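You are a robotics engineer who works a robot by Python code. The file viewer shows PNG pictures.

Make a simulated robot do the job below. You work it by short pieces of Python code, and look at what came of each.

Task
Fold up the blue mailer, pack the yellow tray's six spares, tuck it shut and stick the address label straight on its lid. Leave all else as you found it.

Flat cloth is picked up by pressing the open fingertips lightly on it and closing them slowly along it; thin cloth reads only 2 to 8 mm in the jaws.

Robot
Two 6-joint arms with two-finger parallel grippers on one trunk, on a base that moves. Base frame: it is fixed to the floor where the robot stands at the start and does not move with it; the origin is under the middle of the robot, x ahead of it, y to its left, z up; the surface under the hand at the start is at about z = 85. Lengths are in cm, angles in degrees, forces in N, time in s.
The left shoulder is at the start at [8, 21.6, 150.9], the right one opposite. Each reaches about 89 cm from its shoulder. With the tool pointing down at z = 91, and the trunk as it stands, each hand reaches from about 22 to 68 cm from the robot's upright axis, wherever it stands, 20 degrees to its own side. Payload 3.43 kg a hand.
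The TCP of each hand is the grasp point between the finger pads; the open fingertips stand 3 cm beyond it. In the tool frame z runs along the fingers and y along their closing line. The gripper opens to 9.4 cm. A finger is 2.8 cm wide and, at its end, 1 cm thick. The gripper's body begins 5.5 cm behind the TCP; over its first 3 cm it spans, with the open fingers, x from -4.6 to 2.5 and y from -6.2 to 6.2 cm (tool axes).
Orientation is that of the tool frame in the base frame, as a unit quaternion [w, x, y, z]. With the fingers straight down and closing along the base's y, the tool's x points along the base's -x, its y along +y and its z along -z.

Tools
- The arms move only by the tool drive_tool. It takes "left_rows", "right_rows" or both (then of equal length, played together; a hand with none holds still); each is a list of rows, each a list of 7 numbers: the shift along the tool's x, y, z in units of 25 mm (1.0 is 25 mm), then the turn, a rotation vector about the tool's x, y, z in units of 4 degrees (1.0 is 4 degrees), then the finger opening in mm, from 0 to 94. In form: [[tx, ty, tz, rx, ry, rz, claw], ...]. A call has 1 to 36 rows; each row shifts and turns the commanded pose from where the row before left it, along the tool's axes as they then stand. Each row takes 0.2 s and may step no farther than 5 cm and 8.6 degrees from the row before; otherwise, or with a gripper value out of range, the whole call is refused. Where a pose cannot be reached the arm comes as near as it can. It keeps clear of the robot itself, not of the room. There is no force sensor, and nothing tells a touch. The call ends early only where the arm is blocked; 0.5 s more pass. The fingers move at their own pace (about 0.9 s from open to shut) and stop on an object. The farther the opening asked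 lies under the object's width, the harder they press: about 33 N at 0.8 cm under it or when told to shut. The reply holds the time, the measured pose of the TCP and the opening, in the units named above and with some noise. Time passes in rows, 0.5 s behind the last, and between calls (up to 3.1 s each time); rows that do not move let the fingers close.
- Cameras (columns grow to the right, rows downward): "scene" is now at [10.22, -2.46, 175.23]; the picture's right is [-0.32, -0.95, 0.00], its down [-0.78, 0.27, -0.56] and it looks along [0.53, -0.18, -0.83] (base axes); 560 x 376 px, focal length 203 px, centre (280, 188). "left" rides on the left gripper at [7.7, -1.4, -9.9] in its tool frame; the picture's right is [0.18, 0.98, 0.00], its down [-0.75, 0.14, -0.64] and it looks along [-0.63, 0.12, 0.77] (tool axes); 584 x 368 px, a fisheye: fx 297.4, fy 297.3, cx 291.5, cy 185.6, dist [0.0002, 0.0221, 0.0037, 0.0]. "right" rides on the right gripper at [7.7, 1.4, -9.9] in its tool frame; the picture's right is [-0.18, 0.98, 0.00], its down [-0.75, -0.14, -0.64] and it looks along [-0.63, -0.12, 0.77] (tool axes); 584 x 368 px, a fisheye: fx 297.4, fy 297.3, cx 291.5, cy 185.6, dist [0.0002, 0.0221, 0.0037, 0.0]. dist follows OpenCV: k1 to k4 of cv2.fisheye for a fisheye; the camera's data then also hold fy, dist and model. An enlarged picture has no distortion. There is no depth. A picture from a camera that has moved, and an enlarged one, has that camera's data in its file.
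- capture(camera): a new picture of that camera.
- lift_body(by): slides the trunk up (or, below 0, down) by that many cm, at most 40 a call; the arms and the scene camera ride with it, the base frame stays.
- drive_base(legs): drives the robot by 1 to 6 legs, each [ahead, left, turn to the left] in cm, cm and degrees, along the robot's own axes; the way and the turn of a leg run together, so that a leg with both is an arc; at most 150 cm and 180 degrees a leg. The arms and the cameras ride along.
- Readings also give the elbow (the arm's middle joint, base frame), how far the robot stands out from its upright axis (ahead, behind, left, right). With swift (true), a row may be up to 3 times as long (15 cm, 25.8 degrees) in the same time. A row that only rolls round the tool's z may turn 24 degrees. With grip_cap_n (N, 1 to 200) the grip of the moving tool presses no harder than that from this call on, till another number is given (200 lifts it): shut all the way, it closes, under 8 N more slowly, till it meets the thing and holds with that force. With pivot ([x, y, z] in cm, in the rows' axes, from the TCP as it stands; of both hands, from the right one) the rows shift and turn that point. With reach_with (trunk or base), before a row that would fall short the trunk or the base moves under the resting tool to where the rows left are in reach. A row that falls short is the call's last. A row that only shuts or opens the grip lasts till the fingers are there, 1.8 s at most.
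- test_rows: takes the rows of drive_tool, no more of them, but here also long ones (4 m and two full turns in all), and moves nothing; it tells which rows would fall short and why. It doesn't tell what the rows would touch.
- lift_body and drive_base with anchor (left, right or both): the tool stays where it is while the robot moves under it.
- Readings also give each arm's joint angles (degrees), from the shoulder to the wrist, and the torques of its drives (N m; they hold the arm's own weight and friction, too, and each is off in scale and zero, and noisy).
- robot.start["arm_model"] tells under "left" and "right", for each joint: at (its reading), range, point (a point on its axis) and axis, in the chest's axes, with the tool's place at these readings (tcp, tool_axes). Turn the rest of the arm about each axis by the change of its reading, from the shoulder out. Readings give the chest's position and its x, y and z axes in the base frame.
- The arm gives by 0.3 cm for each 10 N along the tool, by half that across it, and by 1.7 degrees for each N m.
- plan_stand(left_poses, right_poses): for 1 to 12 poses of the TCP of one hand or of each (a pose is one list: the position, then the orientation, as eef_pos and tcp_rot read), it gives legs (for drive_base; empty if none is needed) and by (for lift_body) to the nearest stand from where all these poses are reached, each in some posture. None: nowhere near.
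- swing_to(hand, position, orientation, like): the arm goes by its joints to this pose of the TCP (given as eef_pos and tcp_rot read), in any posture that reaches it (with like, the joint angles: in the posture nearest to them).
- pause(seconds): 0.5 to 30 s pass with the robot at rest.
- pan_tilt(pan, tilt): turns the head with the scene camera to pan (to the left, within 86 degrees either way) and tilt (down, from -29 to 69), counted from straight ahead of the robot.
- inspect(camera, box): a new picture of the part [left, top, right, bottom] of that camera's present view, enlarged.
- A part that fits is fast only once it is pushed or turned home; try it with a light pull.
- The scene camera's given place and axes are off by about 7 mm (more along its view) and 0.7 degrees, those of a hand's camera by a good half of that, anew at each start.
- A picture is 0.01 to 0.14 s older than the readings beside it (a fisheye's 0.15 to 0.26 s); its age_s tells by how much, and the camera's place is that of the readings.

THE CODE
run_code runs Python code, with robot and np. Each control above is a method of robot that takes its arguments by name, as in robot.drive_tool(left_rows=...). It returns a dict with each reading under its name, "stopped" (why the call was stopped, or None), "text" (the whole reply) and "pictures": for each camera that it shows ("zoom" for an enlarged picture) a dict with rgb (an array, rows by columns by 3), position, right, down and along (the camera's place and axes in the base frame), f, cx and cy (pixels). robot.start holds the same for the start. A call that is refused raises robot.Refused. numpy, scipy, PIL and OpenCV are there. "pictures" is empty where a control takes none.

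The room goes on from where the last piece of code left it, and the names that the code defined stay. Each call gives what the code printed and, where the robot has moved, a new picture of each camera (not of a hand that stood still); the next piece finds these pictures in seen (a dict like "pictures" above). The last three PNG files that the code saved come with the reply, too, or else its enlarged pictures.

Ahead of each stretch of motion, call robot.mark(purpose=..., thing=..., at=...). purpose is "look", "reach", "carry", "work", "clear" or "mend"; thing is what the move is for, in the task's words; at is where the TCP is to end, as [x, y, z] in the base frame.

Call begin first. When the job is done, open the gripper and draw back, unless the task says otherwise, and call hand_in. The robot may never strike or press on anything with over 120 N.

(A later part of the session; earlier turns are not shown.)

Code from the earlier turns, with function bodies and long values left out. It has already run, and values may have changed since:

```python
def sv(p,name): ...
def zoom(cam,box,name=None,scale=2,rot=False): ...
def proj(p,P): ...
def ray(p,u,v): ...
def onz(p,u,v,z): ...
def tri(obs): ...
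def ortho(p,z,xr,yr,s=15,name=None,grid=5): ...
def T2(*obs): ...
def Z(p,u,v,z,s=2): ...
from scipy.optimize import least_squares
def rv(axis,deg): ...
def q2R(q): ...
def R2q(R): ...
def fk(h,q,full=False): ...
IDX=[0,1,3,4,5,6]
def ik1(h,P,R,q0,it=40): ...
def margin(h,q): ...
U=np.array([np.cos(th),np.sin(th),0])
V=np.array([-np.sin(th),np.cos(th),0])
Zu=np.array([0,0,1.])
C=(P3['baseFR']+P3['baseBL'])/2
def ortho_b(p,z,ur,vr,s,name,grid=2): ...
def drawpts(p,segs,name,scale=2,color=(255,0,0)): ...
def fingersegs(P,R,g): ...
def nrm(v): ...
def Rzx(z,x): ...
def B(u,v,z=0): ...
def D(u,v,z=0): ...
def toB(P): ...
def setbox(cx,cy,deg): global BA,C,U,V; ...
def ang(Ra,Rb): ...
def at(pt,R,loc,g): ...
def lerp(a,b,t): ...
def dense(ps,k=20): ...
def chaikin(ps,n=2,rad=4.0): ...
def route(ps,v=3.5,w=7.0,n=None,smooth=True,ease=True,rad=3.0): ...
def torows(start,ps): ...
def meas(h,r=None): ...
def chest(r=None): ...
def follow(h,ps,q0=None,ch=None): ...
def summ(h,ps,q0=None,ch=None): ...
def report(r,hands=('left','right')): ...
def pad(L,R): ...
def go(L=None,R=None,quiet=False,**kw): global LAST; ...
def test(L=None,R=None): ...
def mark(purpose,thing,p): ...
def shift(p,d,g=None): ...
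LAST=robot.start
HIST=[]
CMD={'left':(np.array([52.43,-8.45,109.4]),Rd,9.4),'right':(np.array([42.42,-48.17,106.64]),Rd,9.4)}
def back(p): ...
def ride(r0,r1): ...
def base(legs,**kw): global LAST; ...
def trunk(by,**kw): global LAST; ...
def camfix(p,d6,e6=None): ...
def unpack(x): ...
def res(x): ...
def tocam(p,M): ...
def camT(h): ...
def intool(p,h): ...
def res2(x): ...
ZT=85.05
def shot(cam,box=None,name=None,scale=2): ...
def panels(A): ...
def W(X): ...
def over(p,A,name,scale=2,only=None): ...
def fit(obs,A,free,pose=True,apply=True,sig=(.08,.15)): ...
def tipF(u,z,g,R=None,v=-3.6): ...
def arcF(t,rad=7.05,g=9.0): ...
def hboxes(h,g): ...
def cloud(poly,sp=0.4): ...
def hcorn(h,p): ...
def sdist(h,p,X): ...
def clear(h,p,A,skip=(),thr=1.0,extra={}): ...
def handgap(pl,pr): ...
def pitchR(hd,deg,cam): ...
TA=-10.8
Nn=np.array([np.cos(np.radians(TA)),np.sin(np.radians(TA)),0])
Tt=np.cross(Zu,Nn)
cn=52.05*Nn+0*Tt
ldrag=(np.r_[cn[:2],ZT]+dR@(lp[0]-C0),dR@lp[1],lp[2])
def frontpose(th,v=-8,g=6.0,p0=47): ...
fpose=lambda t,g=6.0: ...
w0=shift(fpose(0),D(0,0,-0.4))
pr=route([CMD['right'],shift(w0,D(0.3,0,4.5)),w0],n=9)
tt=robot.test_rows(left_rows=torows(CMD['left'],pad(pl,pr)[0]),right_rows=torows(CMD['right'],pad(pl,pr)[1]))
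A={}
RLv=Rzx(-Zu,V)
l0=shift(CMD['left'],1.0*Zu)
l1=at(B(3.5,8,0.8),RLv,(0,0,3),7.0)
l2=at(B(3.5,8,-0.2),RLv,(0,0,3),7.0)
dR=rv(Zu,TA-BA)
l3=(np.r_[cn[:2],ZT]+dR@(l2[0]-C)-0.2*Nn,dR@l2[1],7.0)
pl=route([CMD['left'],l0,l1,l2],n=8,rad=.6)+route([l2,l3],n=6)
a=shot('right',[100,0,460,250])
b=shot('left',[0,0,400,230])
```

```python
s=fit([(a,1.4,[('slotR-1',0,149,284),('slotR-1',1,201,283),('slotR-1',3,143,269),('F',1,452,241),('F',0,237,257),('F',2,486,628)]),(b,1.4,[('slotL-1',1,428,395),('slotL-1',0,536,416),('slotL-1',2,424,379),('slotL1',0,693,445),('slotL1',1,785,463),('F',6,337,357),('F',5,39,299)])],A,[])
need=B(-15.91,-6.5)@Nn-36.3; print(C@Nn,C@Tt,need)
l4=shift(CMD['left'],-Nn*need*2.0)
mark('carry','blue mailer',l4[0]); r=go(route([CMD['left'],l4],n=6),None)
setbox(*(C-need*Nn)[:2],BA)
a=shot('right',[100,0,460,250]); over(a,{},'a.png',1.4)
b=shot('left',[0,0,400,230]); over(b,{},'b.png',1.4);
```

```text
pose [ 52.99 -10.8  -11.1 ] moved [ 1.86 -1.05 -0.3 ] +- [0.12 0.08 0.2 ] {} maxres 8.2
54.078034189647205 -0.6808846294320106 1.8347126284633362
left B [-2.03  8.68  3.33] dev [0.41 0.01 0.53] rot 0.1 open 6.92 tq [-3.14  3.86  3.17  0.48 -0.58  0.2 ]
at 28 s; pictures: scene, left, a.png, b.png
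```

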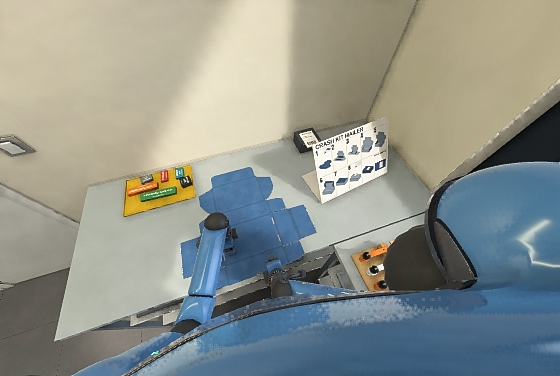

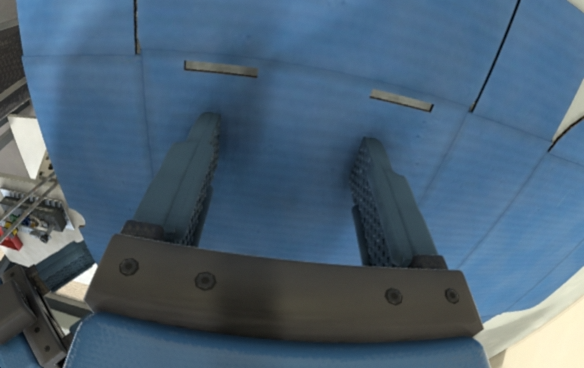

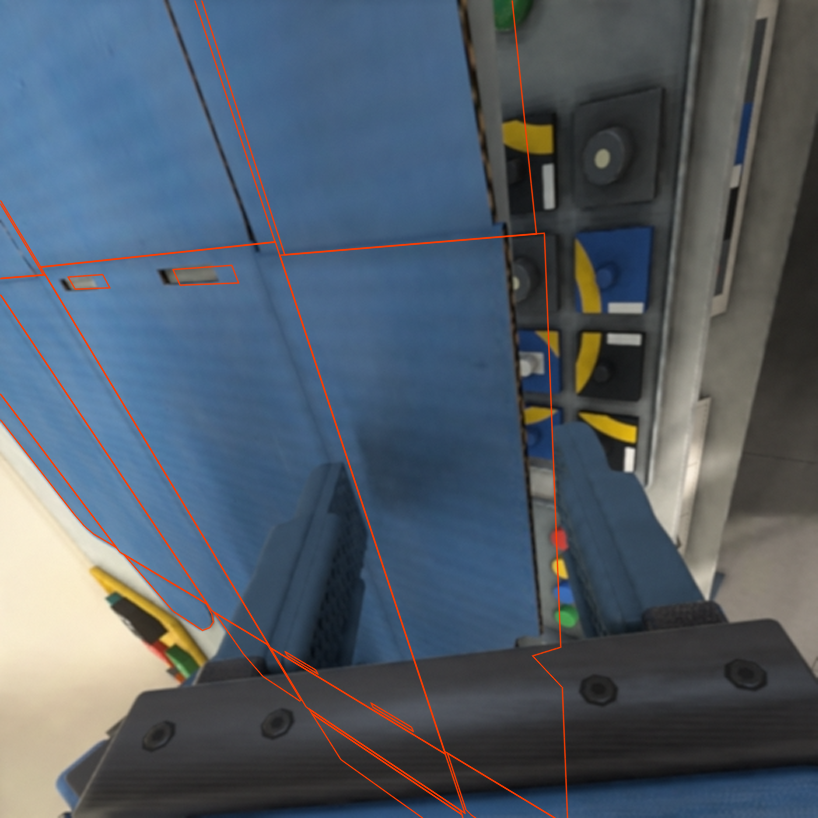

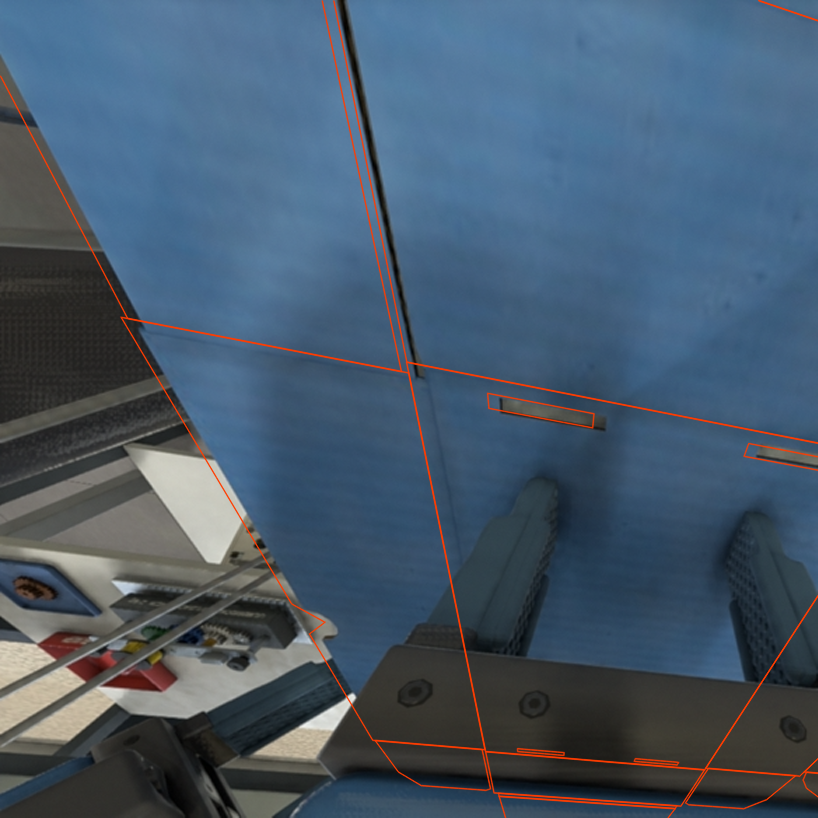

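```python
A={'F':2.}
s=fit([(a,1.4,[('slotR-1',0,165,284),('slotR-1',1,221,281),('slotR-1',3,158,269),('F',1,493,223),('F',0,260,251)]),(b,1.4,[('slotL-1',1,500,412),('slotL-1',0,605,432),('slotL-1',2,499,396),('slotL1',0,756,458),('F',6,416,378),('F',5,142,329),('F',2,337,637)])],A,['F'])
print(B(-15.91,-6.5)@Nn)
RLh=Rzx(D(0,-np.sin(np.radians(15)),-np.cos(np.radians(15))),V)
l0=shift(CMD['left'],1.0*Zu); l1=at(B(3.0,5.5,0.8),RLh,(1.4,0,3),7.0); l2=at(B(3.0,5.5,-0.45),RLh,(1.4,0,3),7.0)
pl=route([CMD['left'],l0,l1,l2],n=8,rad=.6)
def frontpose(th,v=-6.5,g=6.0,p0=54):
    ph=min(max(th,p0),85); R=pitchR(U,ph,-V); t=np.radians(th); d=D(-np.cos(t),0,np.sin(t)); nrm_=D(-np.sin(t),0,-np.cos(t))
    H=B(-8.29,v,0.08); ov=np.interp(th,[0,20],[1.6,2.0])
    return at(H+7.62*d+0.08*nrm_,R,(0,g/2,3-ov),g) if th<=p0 else at(H+5.62*d+0.08*nrm_,R,(0,g/2,3),g)
ths=[0,6,15,25,35,45,54,62,70,78,86,96,106,114,120,120]
fp=[frontpose(t,g=np.interp(t,[0,54,90],[6,6,3.5])) for t in ths]
rel=at(B(-8.6,-6.5,4.9),fp[-1][1],(0,0,3),7.0)
pr=[CMD['right']]*7+fp+route([fp[-1],rel],n=5)
print(max(hcorn('right',fp[0])['f+']@Nn),[round(handgap(l2,p),1) for p in fp[-6:]]); summ('right',pr); tt=robot.test_rows(left_rows=torows(CMD['left'],pad(pl,pr)[0]),right_rows=torows(CMD['right'],pr)); print(tt['text'])
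if 'every row' in tt['text']:
    mark('work','blue mailer, front wall',fp[-1][0]); r=go(pl,pr)
    a=shot('right',[100,0,460,250]); over(a,{'F':90},'a.png',1.4)
    b=shot('left',[0,0,400,230]); over(b,{'F':90},'b.png',1.4);
```

```text
pose [ 51.86 -10.53  -9.99] moved [ 0.67 -0.07  1.11] +- [0.1  0.08 0.24] {'F': (0.1, 0.7)} maxres 5.0
37.09912696620637
38.05930174438929 [6.6, 6.2, 5.9, 5.6, 5.3, 5.3]
right 28 rows err 0.01 margin 16@17 dq 10 elbowz 111 wristz 104 minJ6 63 q@ [-28.  -8. 111.  -2. -99. -63.] qend [-30. -11. 112.  -2. -97. -61.]
every row is in reach
left B [3.32 4.66 3.54] dev [ 0.32 -0.26  0.73] rot 0.3 open 6.96 tq [-3.47  4.06  2.57 -0.1  -0.23 -0.02]
right B [-8.78 -6.42  7.81] dev [ 0.08  0.08 -0.08] rot 0.3 open 6.98 tq [ 0.65  5.13  8.24 -0.06  0.18 -0.04]
at 34 s; pictures: scene, right, left, a.png, b.png
```

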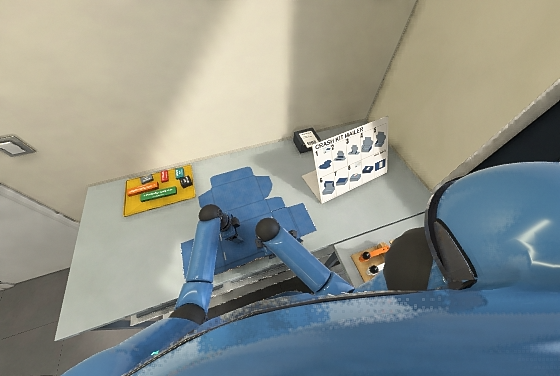

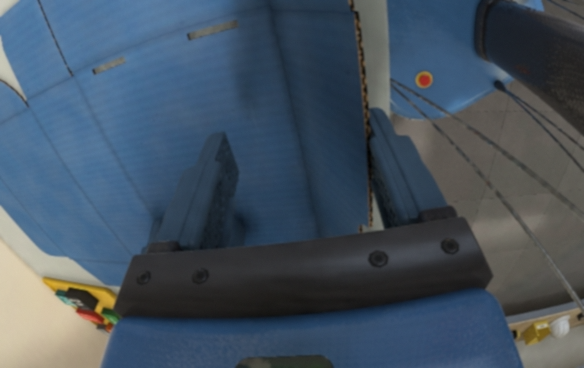

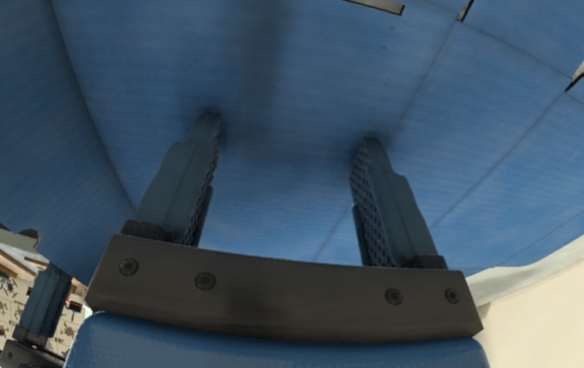

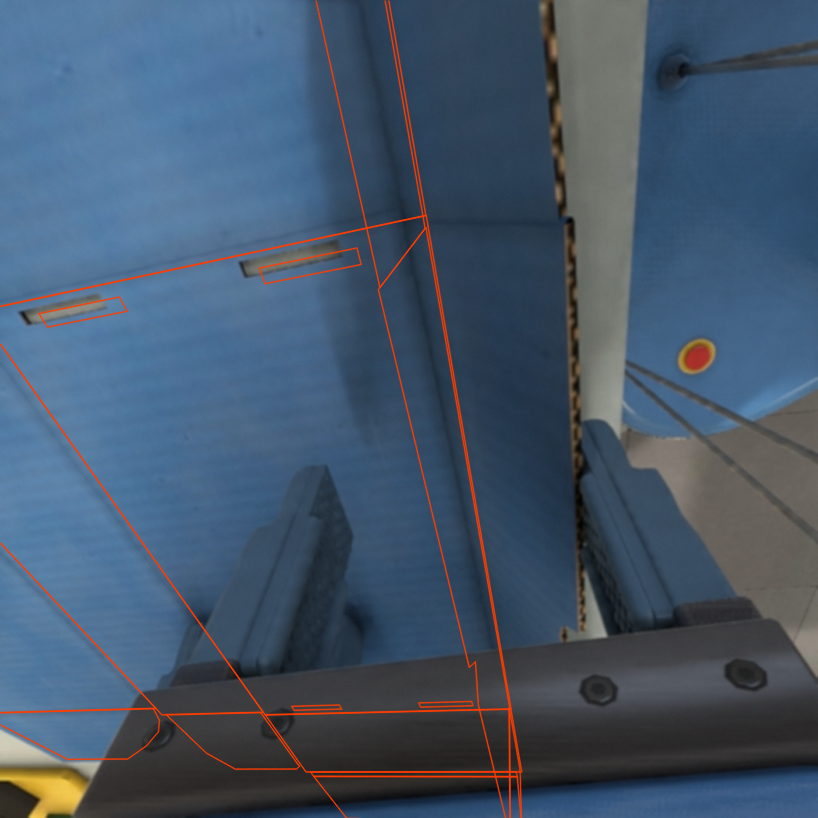

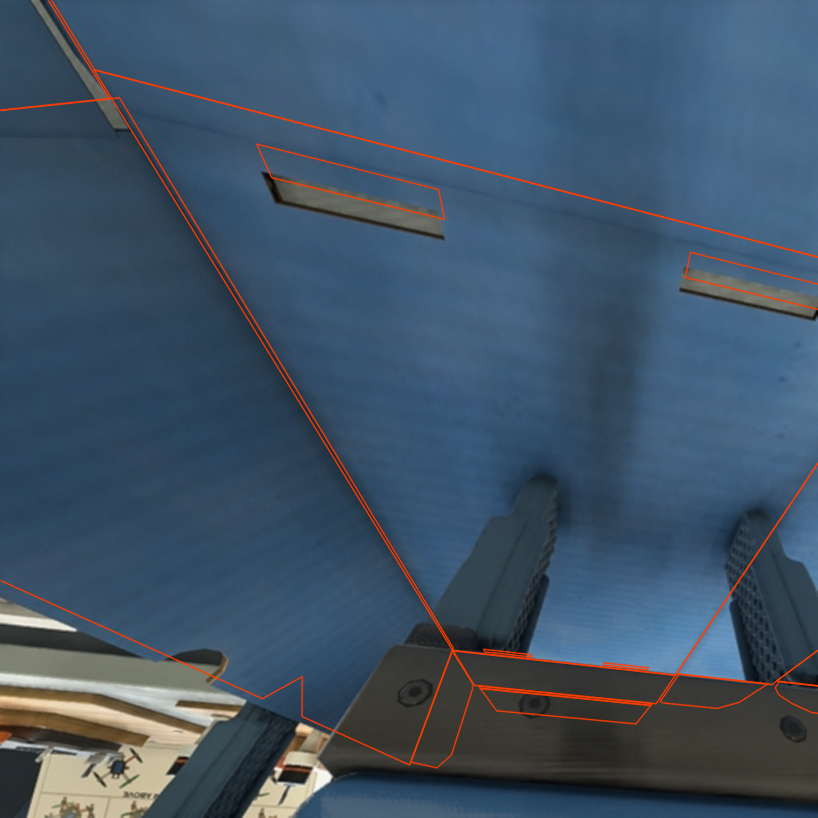

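```python
A={'F':60.}
s=fit([(a,1.4,[('slotR-1',0,245,278),('slotR-1',1,343,256),('slotR-1',3,238,262),('slotR1',1,27,325),('F',1,565,218),('F',2,578,632)]),(b,1.4,[('slotL-1',1,276,202),('slotL-1',0,445,239),('slotL-1',2,261,171),('slotL1',0,680,291),('F',6,114,130),('F',4,172,657),('F',2,222,682)])],A,['F'])
print(s.x[4:]); report(LAST)
c=shot('right',[330,0,420,130],'c.png',1.5)
```

```text
pose [ 51.97 -10.83  -8.97] moved [ 0.11 -0.3   1.02] +- [0.09 0.1  0.21] {'F': (59.0, 0.7)} maxres 6.2
[ 0.03 -0.12  0.06  0.02  0.29 -0.01  0.03 -0.06  0.02 -0.26 -0.04  0.06]
left B [3.24 4.89 3.54] dev [ 0.32 -0.27  0.73] rot 0.3 open 6.96 tq [-3.47  4.06  2.57 -0.1  -0.23 -0.02]
right B [-9.05 -5.98  7.81] dev [ 0.08  0.08 -0.08] rot 0.3 open 6.98 tq [ 0.65  5.13  8.24 -0.06  0.18 -0.04]
at 34 s; pictures: c.png
```

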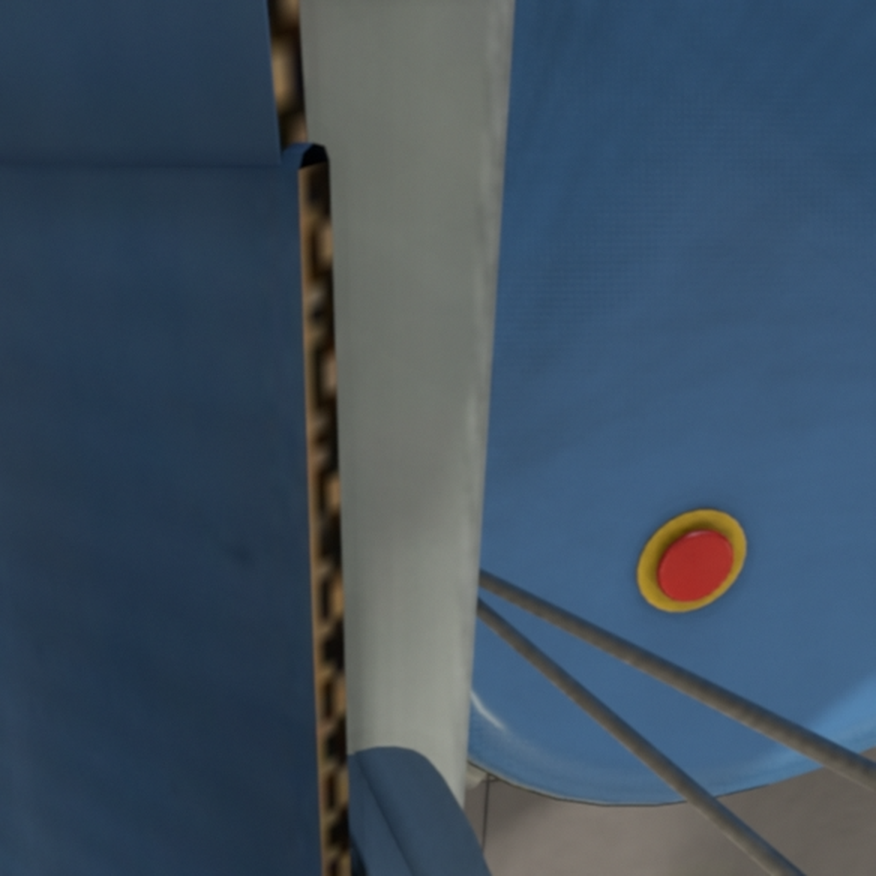

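```python
p1=shift(CMD['right'],D(-0.6,0,-0.8),9.4)
mark('clear','blue mailer, front wall',p1[0]); r=go(None,route([CMD['right'],p1],n=3))
a=shot('right',[100,0,460,250]); over(a,A,'a.png',1.4);
```

```text
right B [-9.83 -6.07  7.1 ] dev [-0.09 -0.01  0.01] rot 0.3 open 9.37 tq [ 0.12  5.25  7.91 -0.06  0.18 -0.01]
at 35 s; pictures: scene, right, a.png
```

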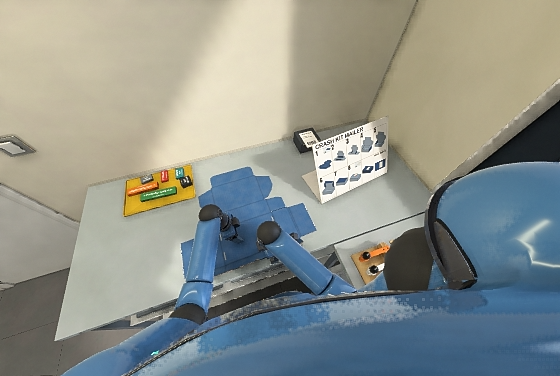

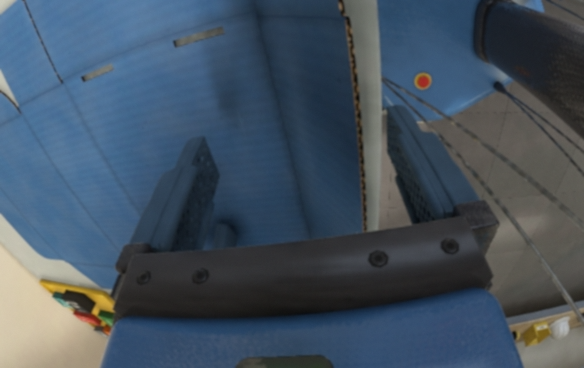

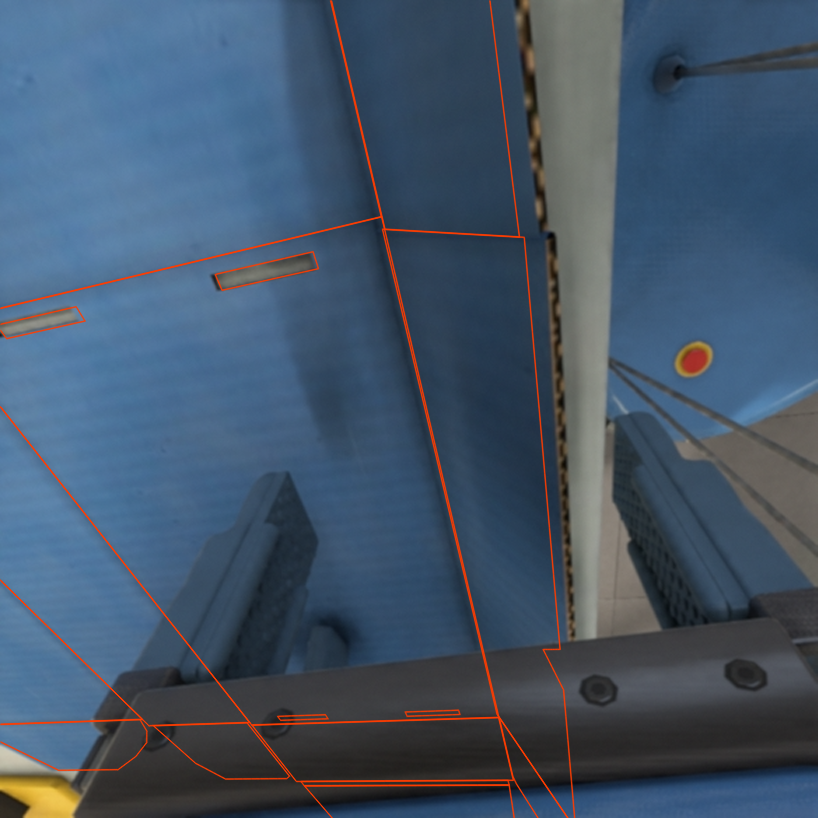

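```python
def frontpose2(th,v=-6.5,g=3.5,rad=5.8):
    R=pitchR(U,85,-V); t=np.radians(th); d=D(-np.cos(t),0,np.sin(t)); n_=D(-np.sin(t),0,-np.cos(t))
    return at(B(-8.29,v,0.1)+rad*d+0.1*n_,R,(0,g/2+(0.0 if th<150 else 0.1),3),g)
ths=[70,85,100,112,124,135,144,150,150]
fp=[frontpose2(t,g=np.interp(t,[70,112],[6.5,3.0])) for t in ths]
pr=route([CMD['right'],fp[0]],n=2)[:-1]+fp
pl=[shift(CMD['left'],0*Zu,3.0)]
print([clear('right',p,{'F':t}) for t,p in zip(ths,fp)], clear('left',pl[0],{'F':150}),handgap(pl[0],fp[-1])); summ('right',pr)
mark('work','blue mailer, front wall',fp[-1][0]); r=go(pl,pr)
a=shot('right',[100,0,460,250]); over(a,{'F':150},'a.png',1.4)
b=shot('left',[0,0,400,230]); over(b,{'F':150},'b.png',1.4);
rel=at(B(-8.9,-6.5,4.8),fp[-1][1],(0,0,3),6.0)
r=go(None,route([fp[-1],frontpose2(125),rel],n=6))
c=shot('right',[100,0,460,250]); over(c,{'F':90},'c.png',1.4);
```

```text
[['F/f+ -0.30'], ['F/f+ 0.18'], ['F/f+ 0.19'], ['F/f+ 0.20'], ['F/f+ 0.20'], ['F/f+ 0.20'], ['F/f+ 0.20'], ['F/f+ 0.20'], ['F/f+ 0.20']] ['base/f+ -0.37', 'table/f+ -0.45'] 4.669837196227482
right 10 rows err 0.01 margin 16@2 dq 3 elbowz 111 wristz 112 minJ6 94 q@ [-27.  -7. 111.  -2. -99. -66.] qend [-24.  -1.  99.  -2. -94. -68.]
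left B [2.8  5.05 3.55] dev [-0.13 -0.1   0.74] rot 0.2 open 3.06 tq [-2.76  5.6   3.39 -0.29  0.41  0.16]
right B [-2.34 -6.54  6.61] dev [-0.36 -0.04  0.4 ] rot 0.4 open 3.13 tq [ 1.04  8.62  5.73 -0.72  1.84  0.04]
right B [-9.23 -6.57  7.6 ] dev [-0.07 -0.07 -0.19] rot 0.3 open 5.94 tq [ 0.27  5.16  7.95 -0.05  0.19 -0.02]
at 40 s; pictures: scene, right, left, a.png, b.png, c.png
```

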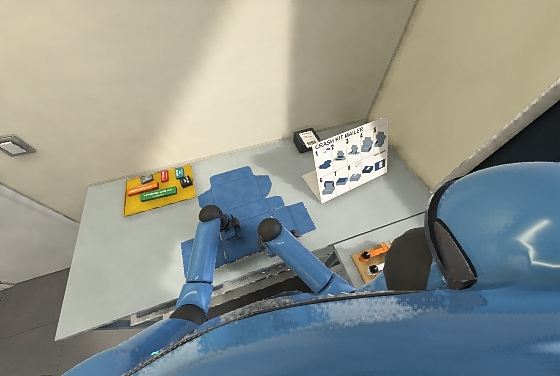

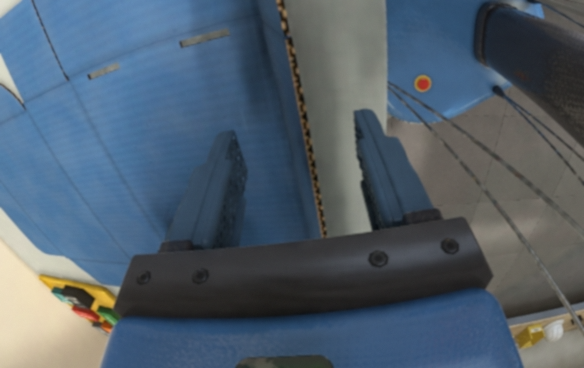

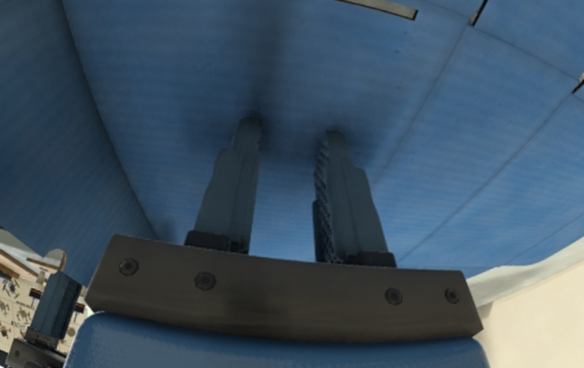

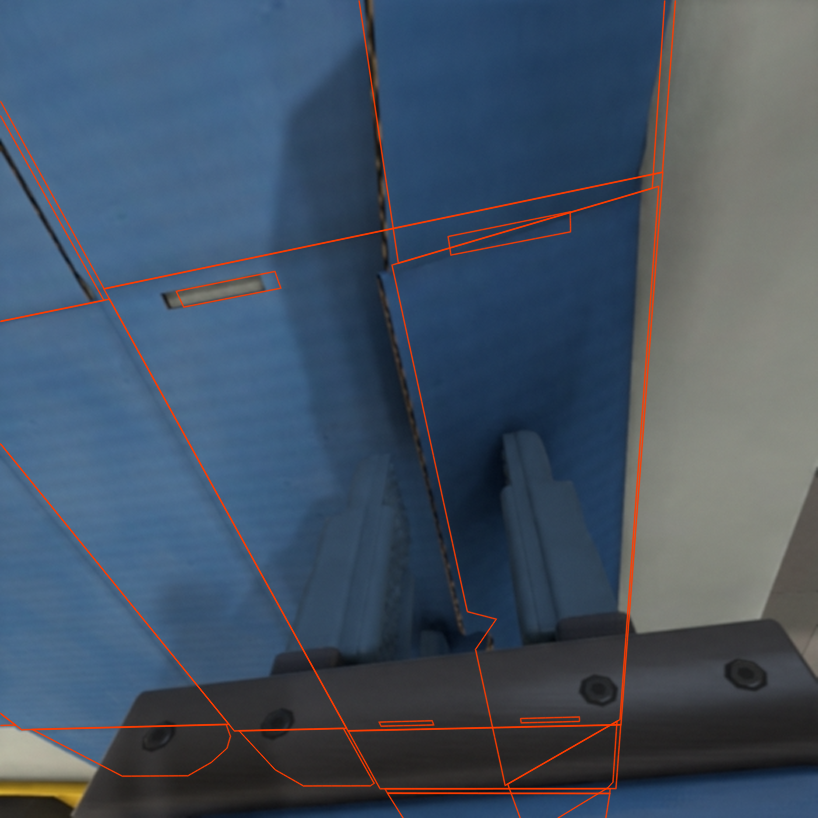

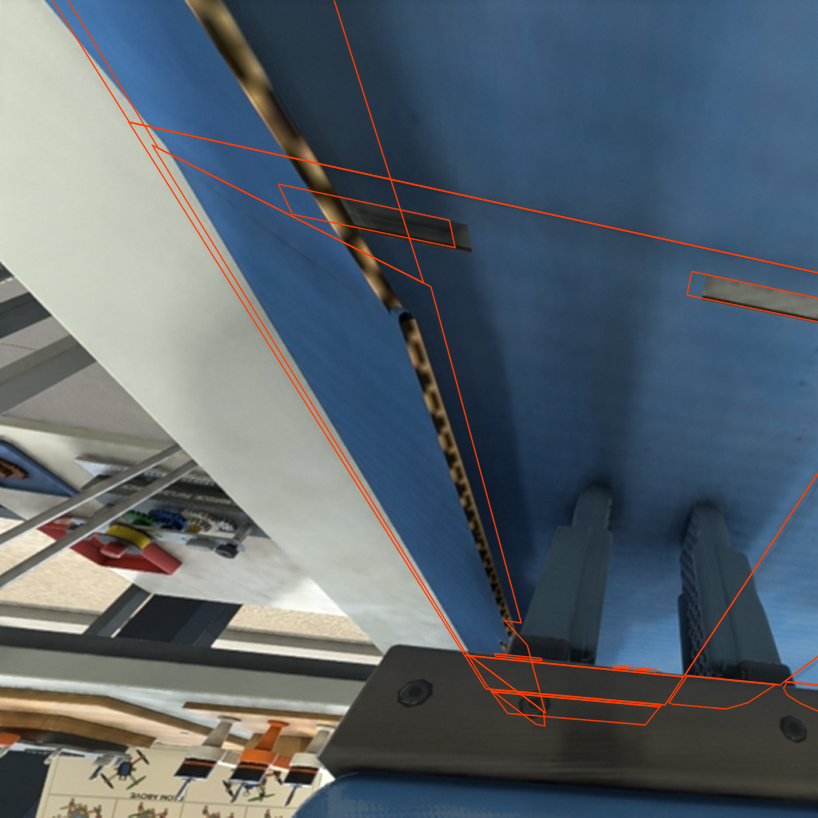

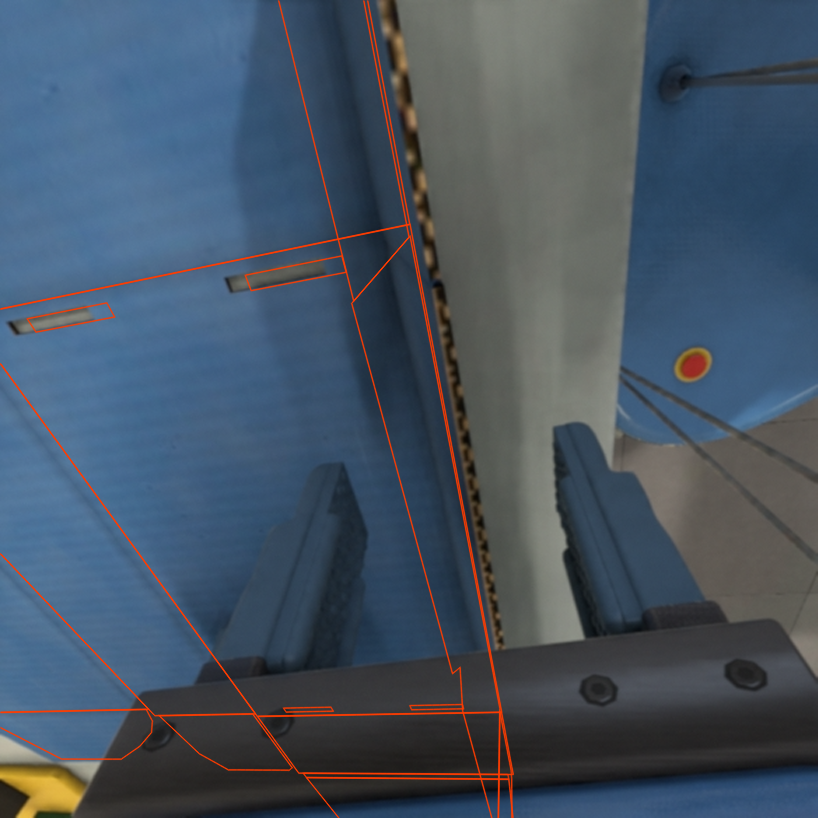

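```python
A1={'F':143.}
s=fit([(a,1.4,[('slotR1',1,168,308),('slotR1',0,266,289),('slotR1',2,161,293),('F',1,378,276),('F',2,461,633)]),(b,1.4,[('slotL-1',0,472,251),('slotL1',0,701,298),('F',5,416,319)])],A1,['F'])
A={'F':78.}
s=fit([(c,1.4,[('slotR-1',0,230,292),('slotR-1',1,327,273),('slotR-1',3,224,278),('slotR1',1,15,334),('slotR1',0,95,320),('F',1,433,289)])],A,['F'])
for h in HIST[-4:]: print(np.array(h['right_joint torques'])[IDX],np.array(h['left_joint torques'])[IDX])
def force(h,r,tq0):
    cp,cr=chest(r); q=r[h+'_joint angles']; p,R,pts,axs=fk(h,q,True); tip=p+R@np.array([0,0,3.])
    J=np.array([np.cross(axs[i],tip-pts[i])/100 for i in IDX]); dt=np.array(r[h+'_joint torques'])[IDX]-tq0
    w=np.array([1/.4,1/.6,1/.3,1/.1,1/.1,1/.1]); F=np.linalg.lstsq(J*w[:,None],dt*w,rcond=None)[0]; F=cr@F
    return np.array([F@U,F@V,F@Zu])
print(force('right',HIST[-2],np.array([0.3,7.8,7.85,-.05,.18,0])))
```

```text
pose [ 52.43 -10.94  -8.83] moved [ 0.45 -0.11  0.14] +- [0.09 0.08 0.34] {'F': (144.5, 0.5)} maxres 4.8
pose [ 52.77 -11.01  -9.49] moved [ 0.34 -0.07 -0.67] +- [0.14 0.11 0.36] {'F': (72.9, 0.7)} maxres 1.4
[ 0.65  5.13  8.24 -0.06  0.18 -0.04] [-3.47  4.06  2.57 -0.1  -0.23 -0.02]
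[ 0.12  5.25  7.91 -0.06  0.18 -0.01] [-3.07  4.37  2.31 -0.16 -0.24 -0.01]
[ 1.04  8.62  5.73 -0.72  1.84  0.04] [-2.76  5.6   3.39 -0.29  0.41  0.16]
[ 0.27  5.16  7.95 -0.05  0.19 -0.02] [-2.51  6.68  3.17 -0.53  0.87  0.13]
[  8.55   0.17 -11.26]
at 40 s; pictures: none, as the robot has not moved
```

```python
ths=[85,100,115,128,140,151,160,167,172,174,174]
fp=[frontpose2(t,v=-5.5,g=np.interp(t,[85,128],[4.5,2.0]),rad=np.interp(t,[85,115,174],[6.6,7.0,6.0])) for t in ths]
fp=[shift(p,-Zu*np.interp(t,[120,174],[0,0.35])) for t,p in zip(ths,fp)]
pr=route([CMD['right'],fp[0]],n=2)[:-1]+fp
pl=route([CMD['left'],shift(CMD['left'],-0.25*Zu,0.8)],n=3)
print(toB(fp[-1][0]),handgap(pl[-1],fp[-1]),toB(pl[-1][0])); summ('right',pr); tt=robot.test_rows(left_rows=torows(CMD['left'],pad(pl,pr)[0]),right_rows=torows(CMD['right'],pr)); print(tt['text'])
mark('work','blue mailer, front wall',fp[-1][0]); r=go(pl,pr); print(force('right',r,np.array([0.3,8,7.85,-.05,.18,0])))
a=shot('right',[100,0,460,250]); over(a,{'F':172},'a.png',1.4)
b=shot('left',[0,0,400,230]); over(b,{'F':172},'b.png',1.4);
```

```text
[-1.5  -5.5   3.56] 3.1742144932449667 [2.07 5.22 2.56]
right 12 rows err 0.01 margin 14@2 dq 3 elbowz 111 wristz 109 minJ6 89 q@ [ -27.   -4.  109.   -2. -101.  -65.] qend [-24.   2.  91.  -2. -89. -67.]
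every row is in reach
left B [2.12 5.18 3.45] dev [ 0.05 -0.04  0.89] rot 0.7 open 0.92 tq [-3.45  5.62  1.91  0.11  0.29  0.06]
right B [-1.3  -5.67  5.27] dev [ 0.2  -0.17  1.71] rot 0.6 open 1.98 tq [-1.9  -2.45 -3.63  1.22  0.71  0.08]
[  3.63   6.1  -37.08]
at 43 s; pictures: scene, right, left, a.png, b.png
```

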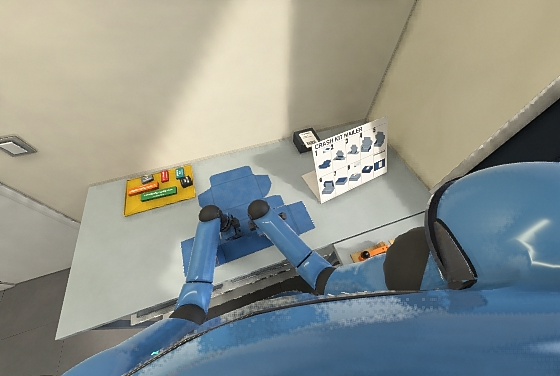

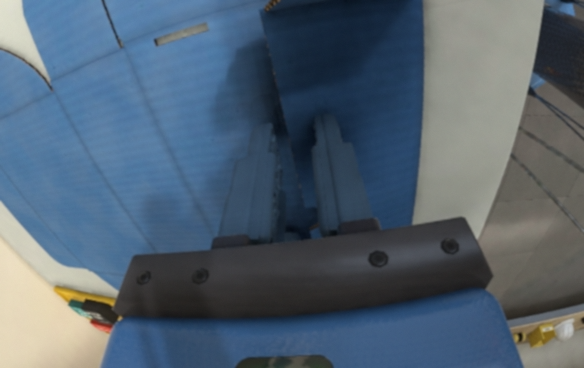

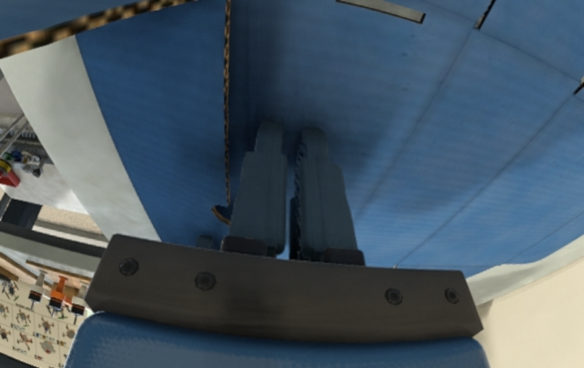

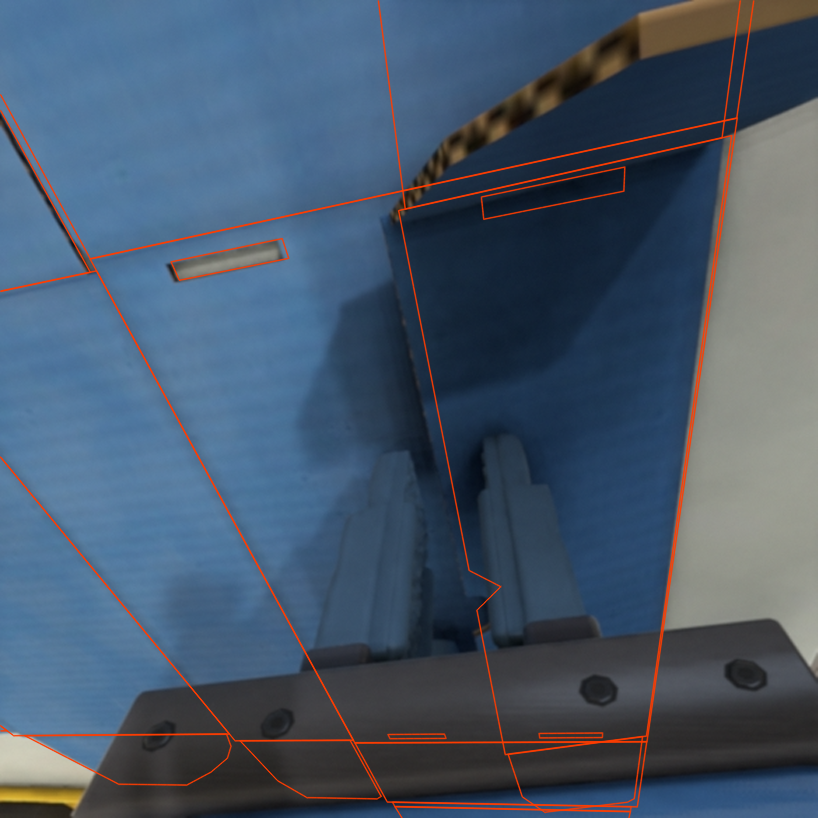

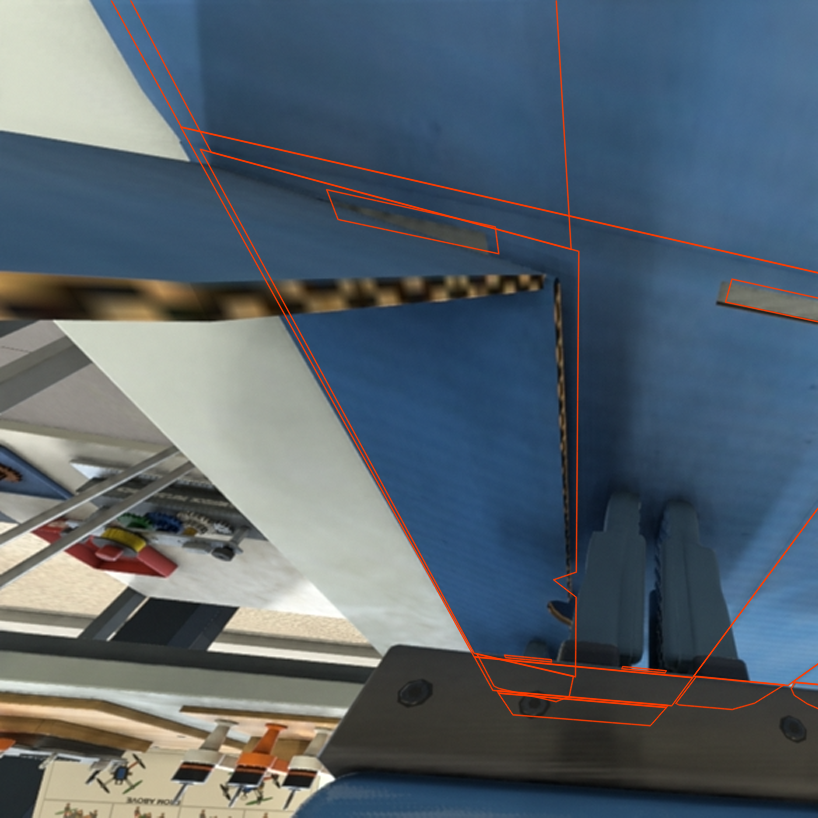

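```python
rel=at(B(-9.0,-5.5,4.8),fp[-1][1],(0,0,3),6.0)
pr=[fp[7],fp[5],fp[4],fp[3]]+route([fp[3],frontpose2(112,-5.5,3.5,6.2),rel],n=5)
mark('clear','blue mailer, front wall',rel[0]); r=go(None,pr); report(r,['left'])
a=shot('right',[100,0,460,250]); over(a,{'F':85},'a.png',1.4)
b=shot('left',[0,0,400,230]); over(b,{'F':85},'b.png',1.4);
c=shot('scene',[175,190,320,290],'c.png')
```

```text
right B [-9.18 -5.67  7.74] dev [ 0.08 -0.17 -0.05] rot 0.2 open 6.04 tq [ 0.18  5.63  8.02 -0.07  0.18  0.02]
left B [2.15 5.17 3.44] dev [ 0.08 -0.05  0.88] rot 0.2 open 0.92 tq [-1.41  6.54  1.96 -0.62  1.45  0.1 ]
at 45 s; pictures: scene, right, a.png, b.png, c.png
```

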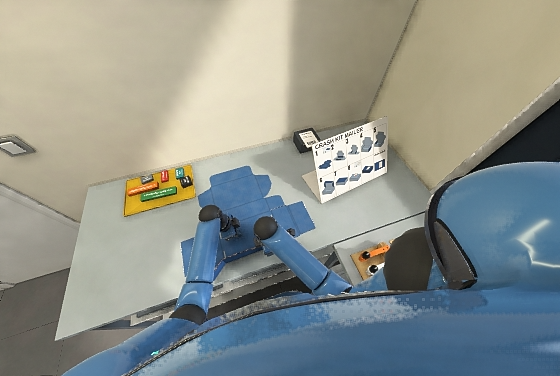

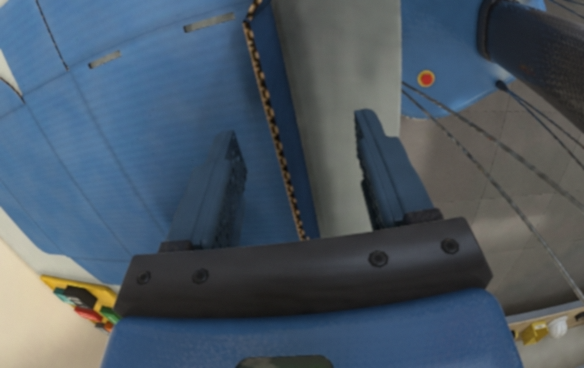

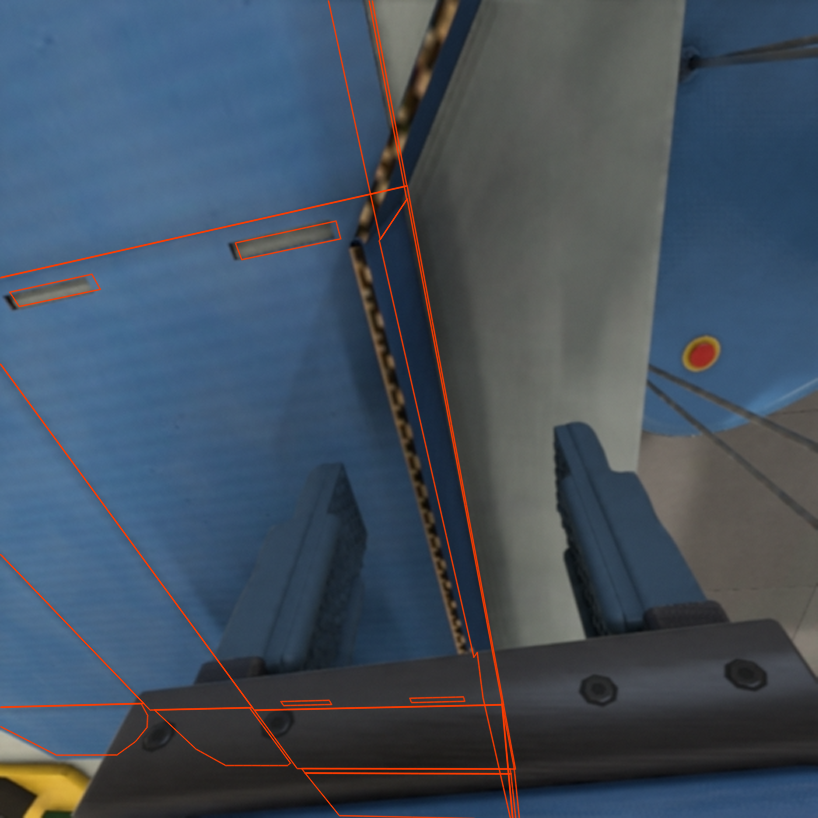

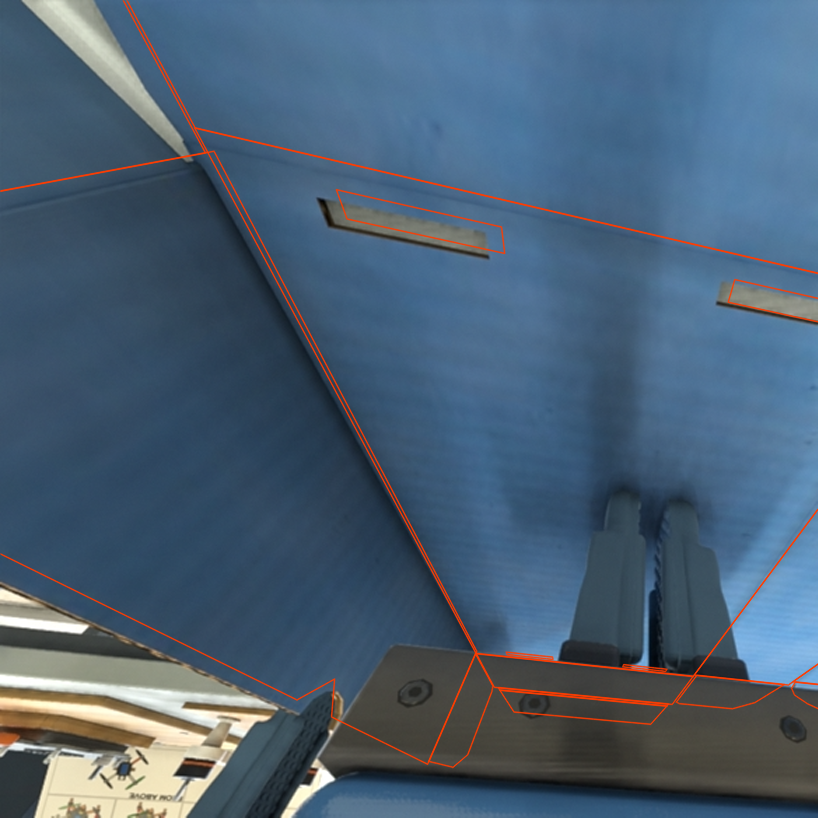

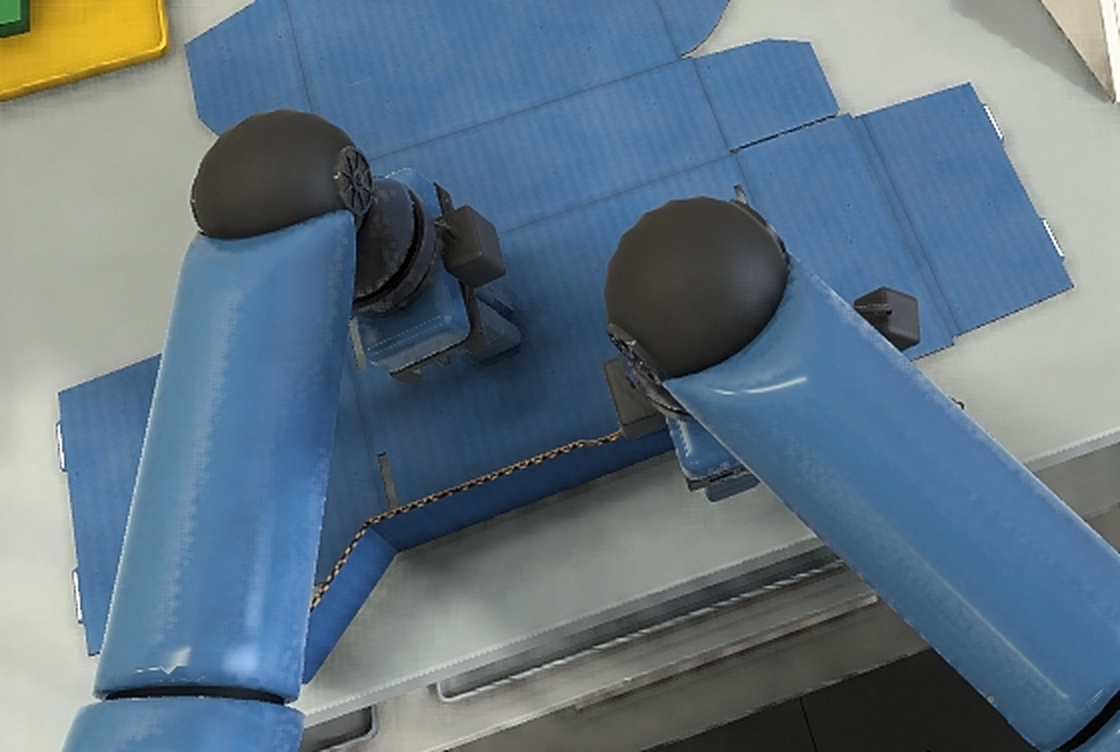

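```python
A={'F':88.,'eFL':-38.,'eFR':-38.}
s=fit([(a,1.4,[('slotR-1',0,235,260),('slotR-1',3,229,244),('slotR1',1,12,310),('F',1,349,246),('F',2,459,655)]),(b,1.4,[('slotL-1',1,329,228),('slotL-1',0,489,259),('slotL-1',2,316,197),('slotL1',0,716,304),('F',2,334,727)])],A,['F'])
print(s.x[4:]); report(LAST); print(C@Nn,C@Tt,BA)
# scene camera calibration from the flat parts
sc_obs=[('iL',1,88,655),('iL',2,58,393),('iR',1,1073,287),('iR',2,971,82),('eBL',3,184,46),('eBR',3,811,43),('base',3,731,151),('D',0,681,58),('F',6,398,551),('F',5,371,523)]
def rs(x): 
    P=panels(A); X=W(np.array([P[k][i] for k,i,_,_ in sc_obs])); return np.r_[((proj(camfix(c,x),X)*2-np.array([o[2:] for o in sc_obs]))/3).ravel(),x[:3]/0.7,x[3:]/0.7]
s=least_squares(rs,np.zeros(6),loss='soft_l1'); print(s.x,s.fun)
over(camfix(c,s.x),A,'c.png',2);
```

```text
pose [ 52.72 -10.95  -8.81] moved [-0.05  0.06  0.68] +- [0.13 0.09 0.24] {'F': (87.5, 0.5)} maxres 2.6
[ 0.08 -0.02 -0.02 -0.04  0.19  0.01  0.12 -0.21  0.06  0.06  0.08  0.06]
left B [2.27 5.1  3.44] dev [ 0.08 -0.05  0.88] rot 0.2 open 0.92 tq [-1.41  6.54  1.96 -0.62  1.45  0.1 ]
right B [-9.19 -5.61  7.74] dev [ 0.08 -0.17 -0.05] rot 0.2 open 6.04 tq [ 0.18  5.63  8.02 -0.07  0.18  0.02]
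53.83778555655021 -0.8814890541777359 -8.807980452215656
[-0.17 -0.08 -0.33 -0.71  0.62  0.01] [-0.09  0.02 -0.37 -0.54  0.4  -0.24 -0.27  0.21  2.65 65.72 -0.16 -0.19  1.44  0.03 -0.34 -0.19 -0.03  0.35 -1.34 -0.52 -0.24 -0.12 -0.47 -1.01  0.89  0.02]
at 45 s; pictures: c.png
```

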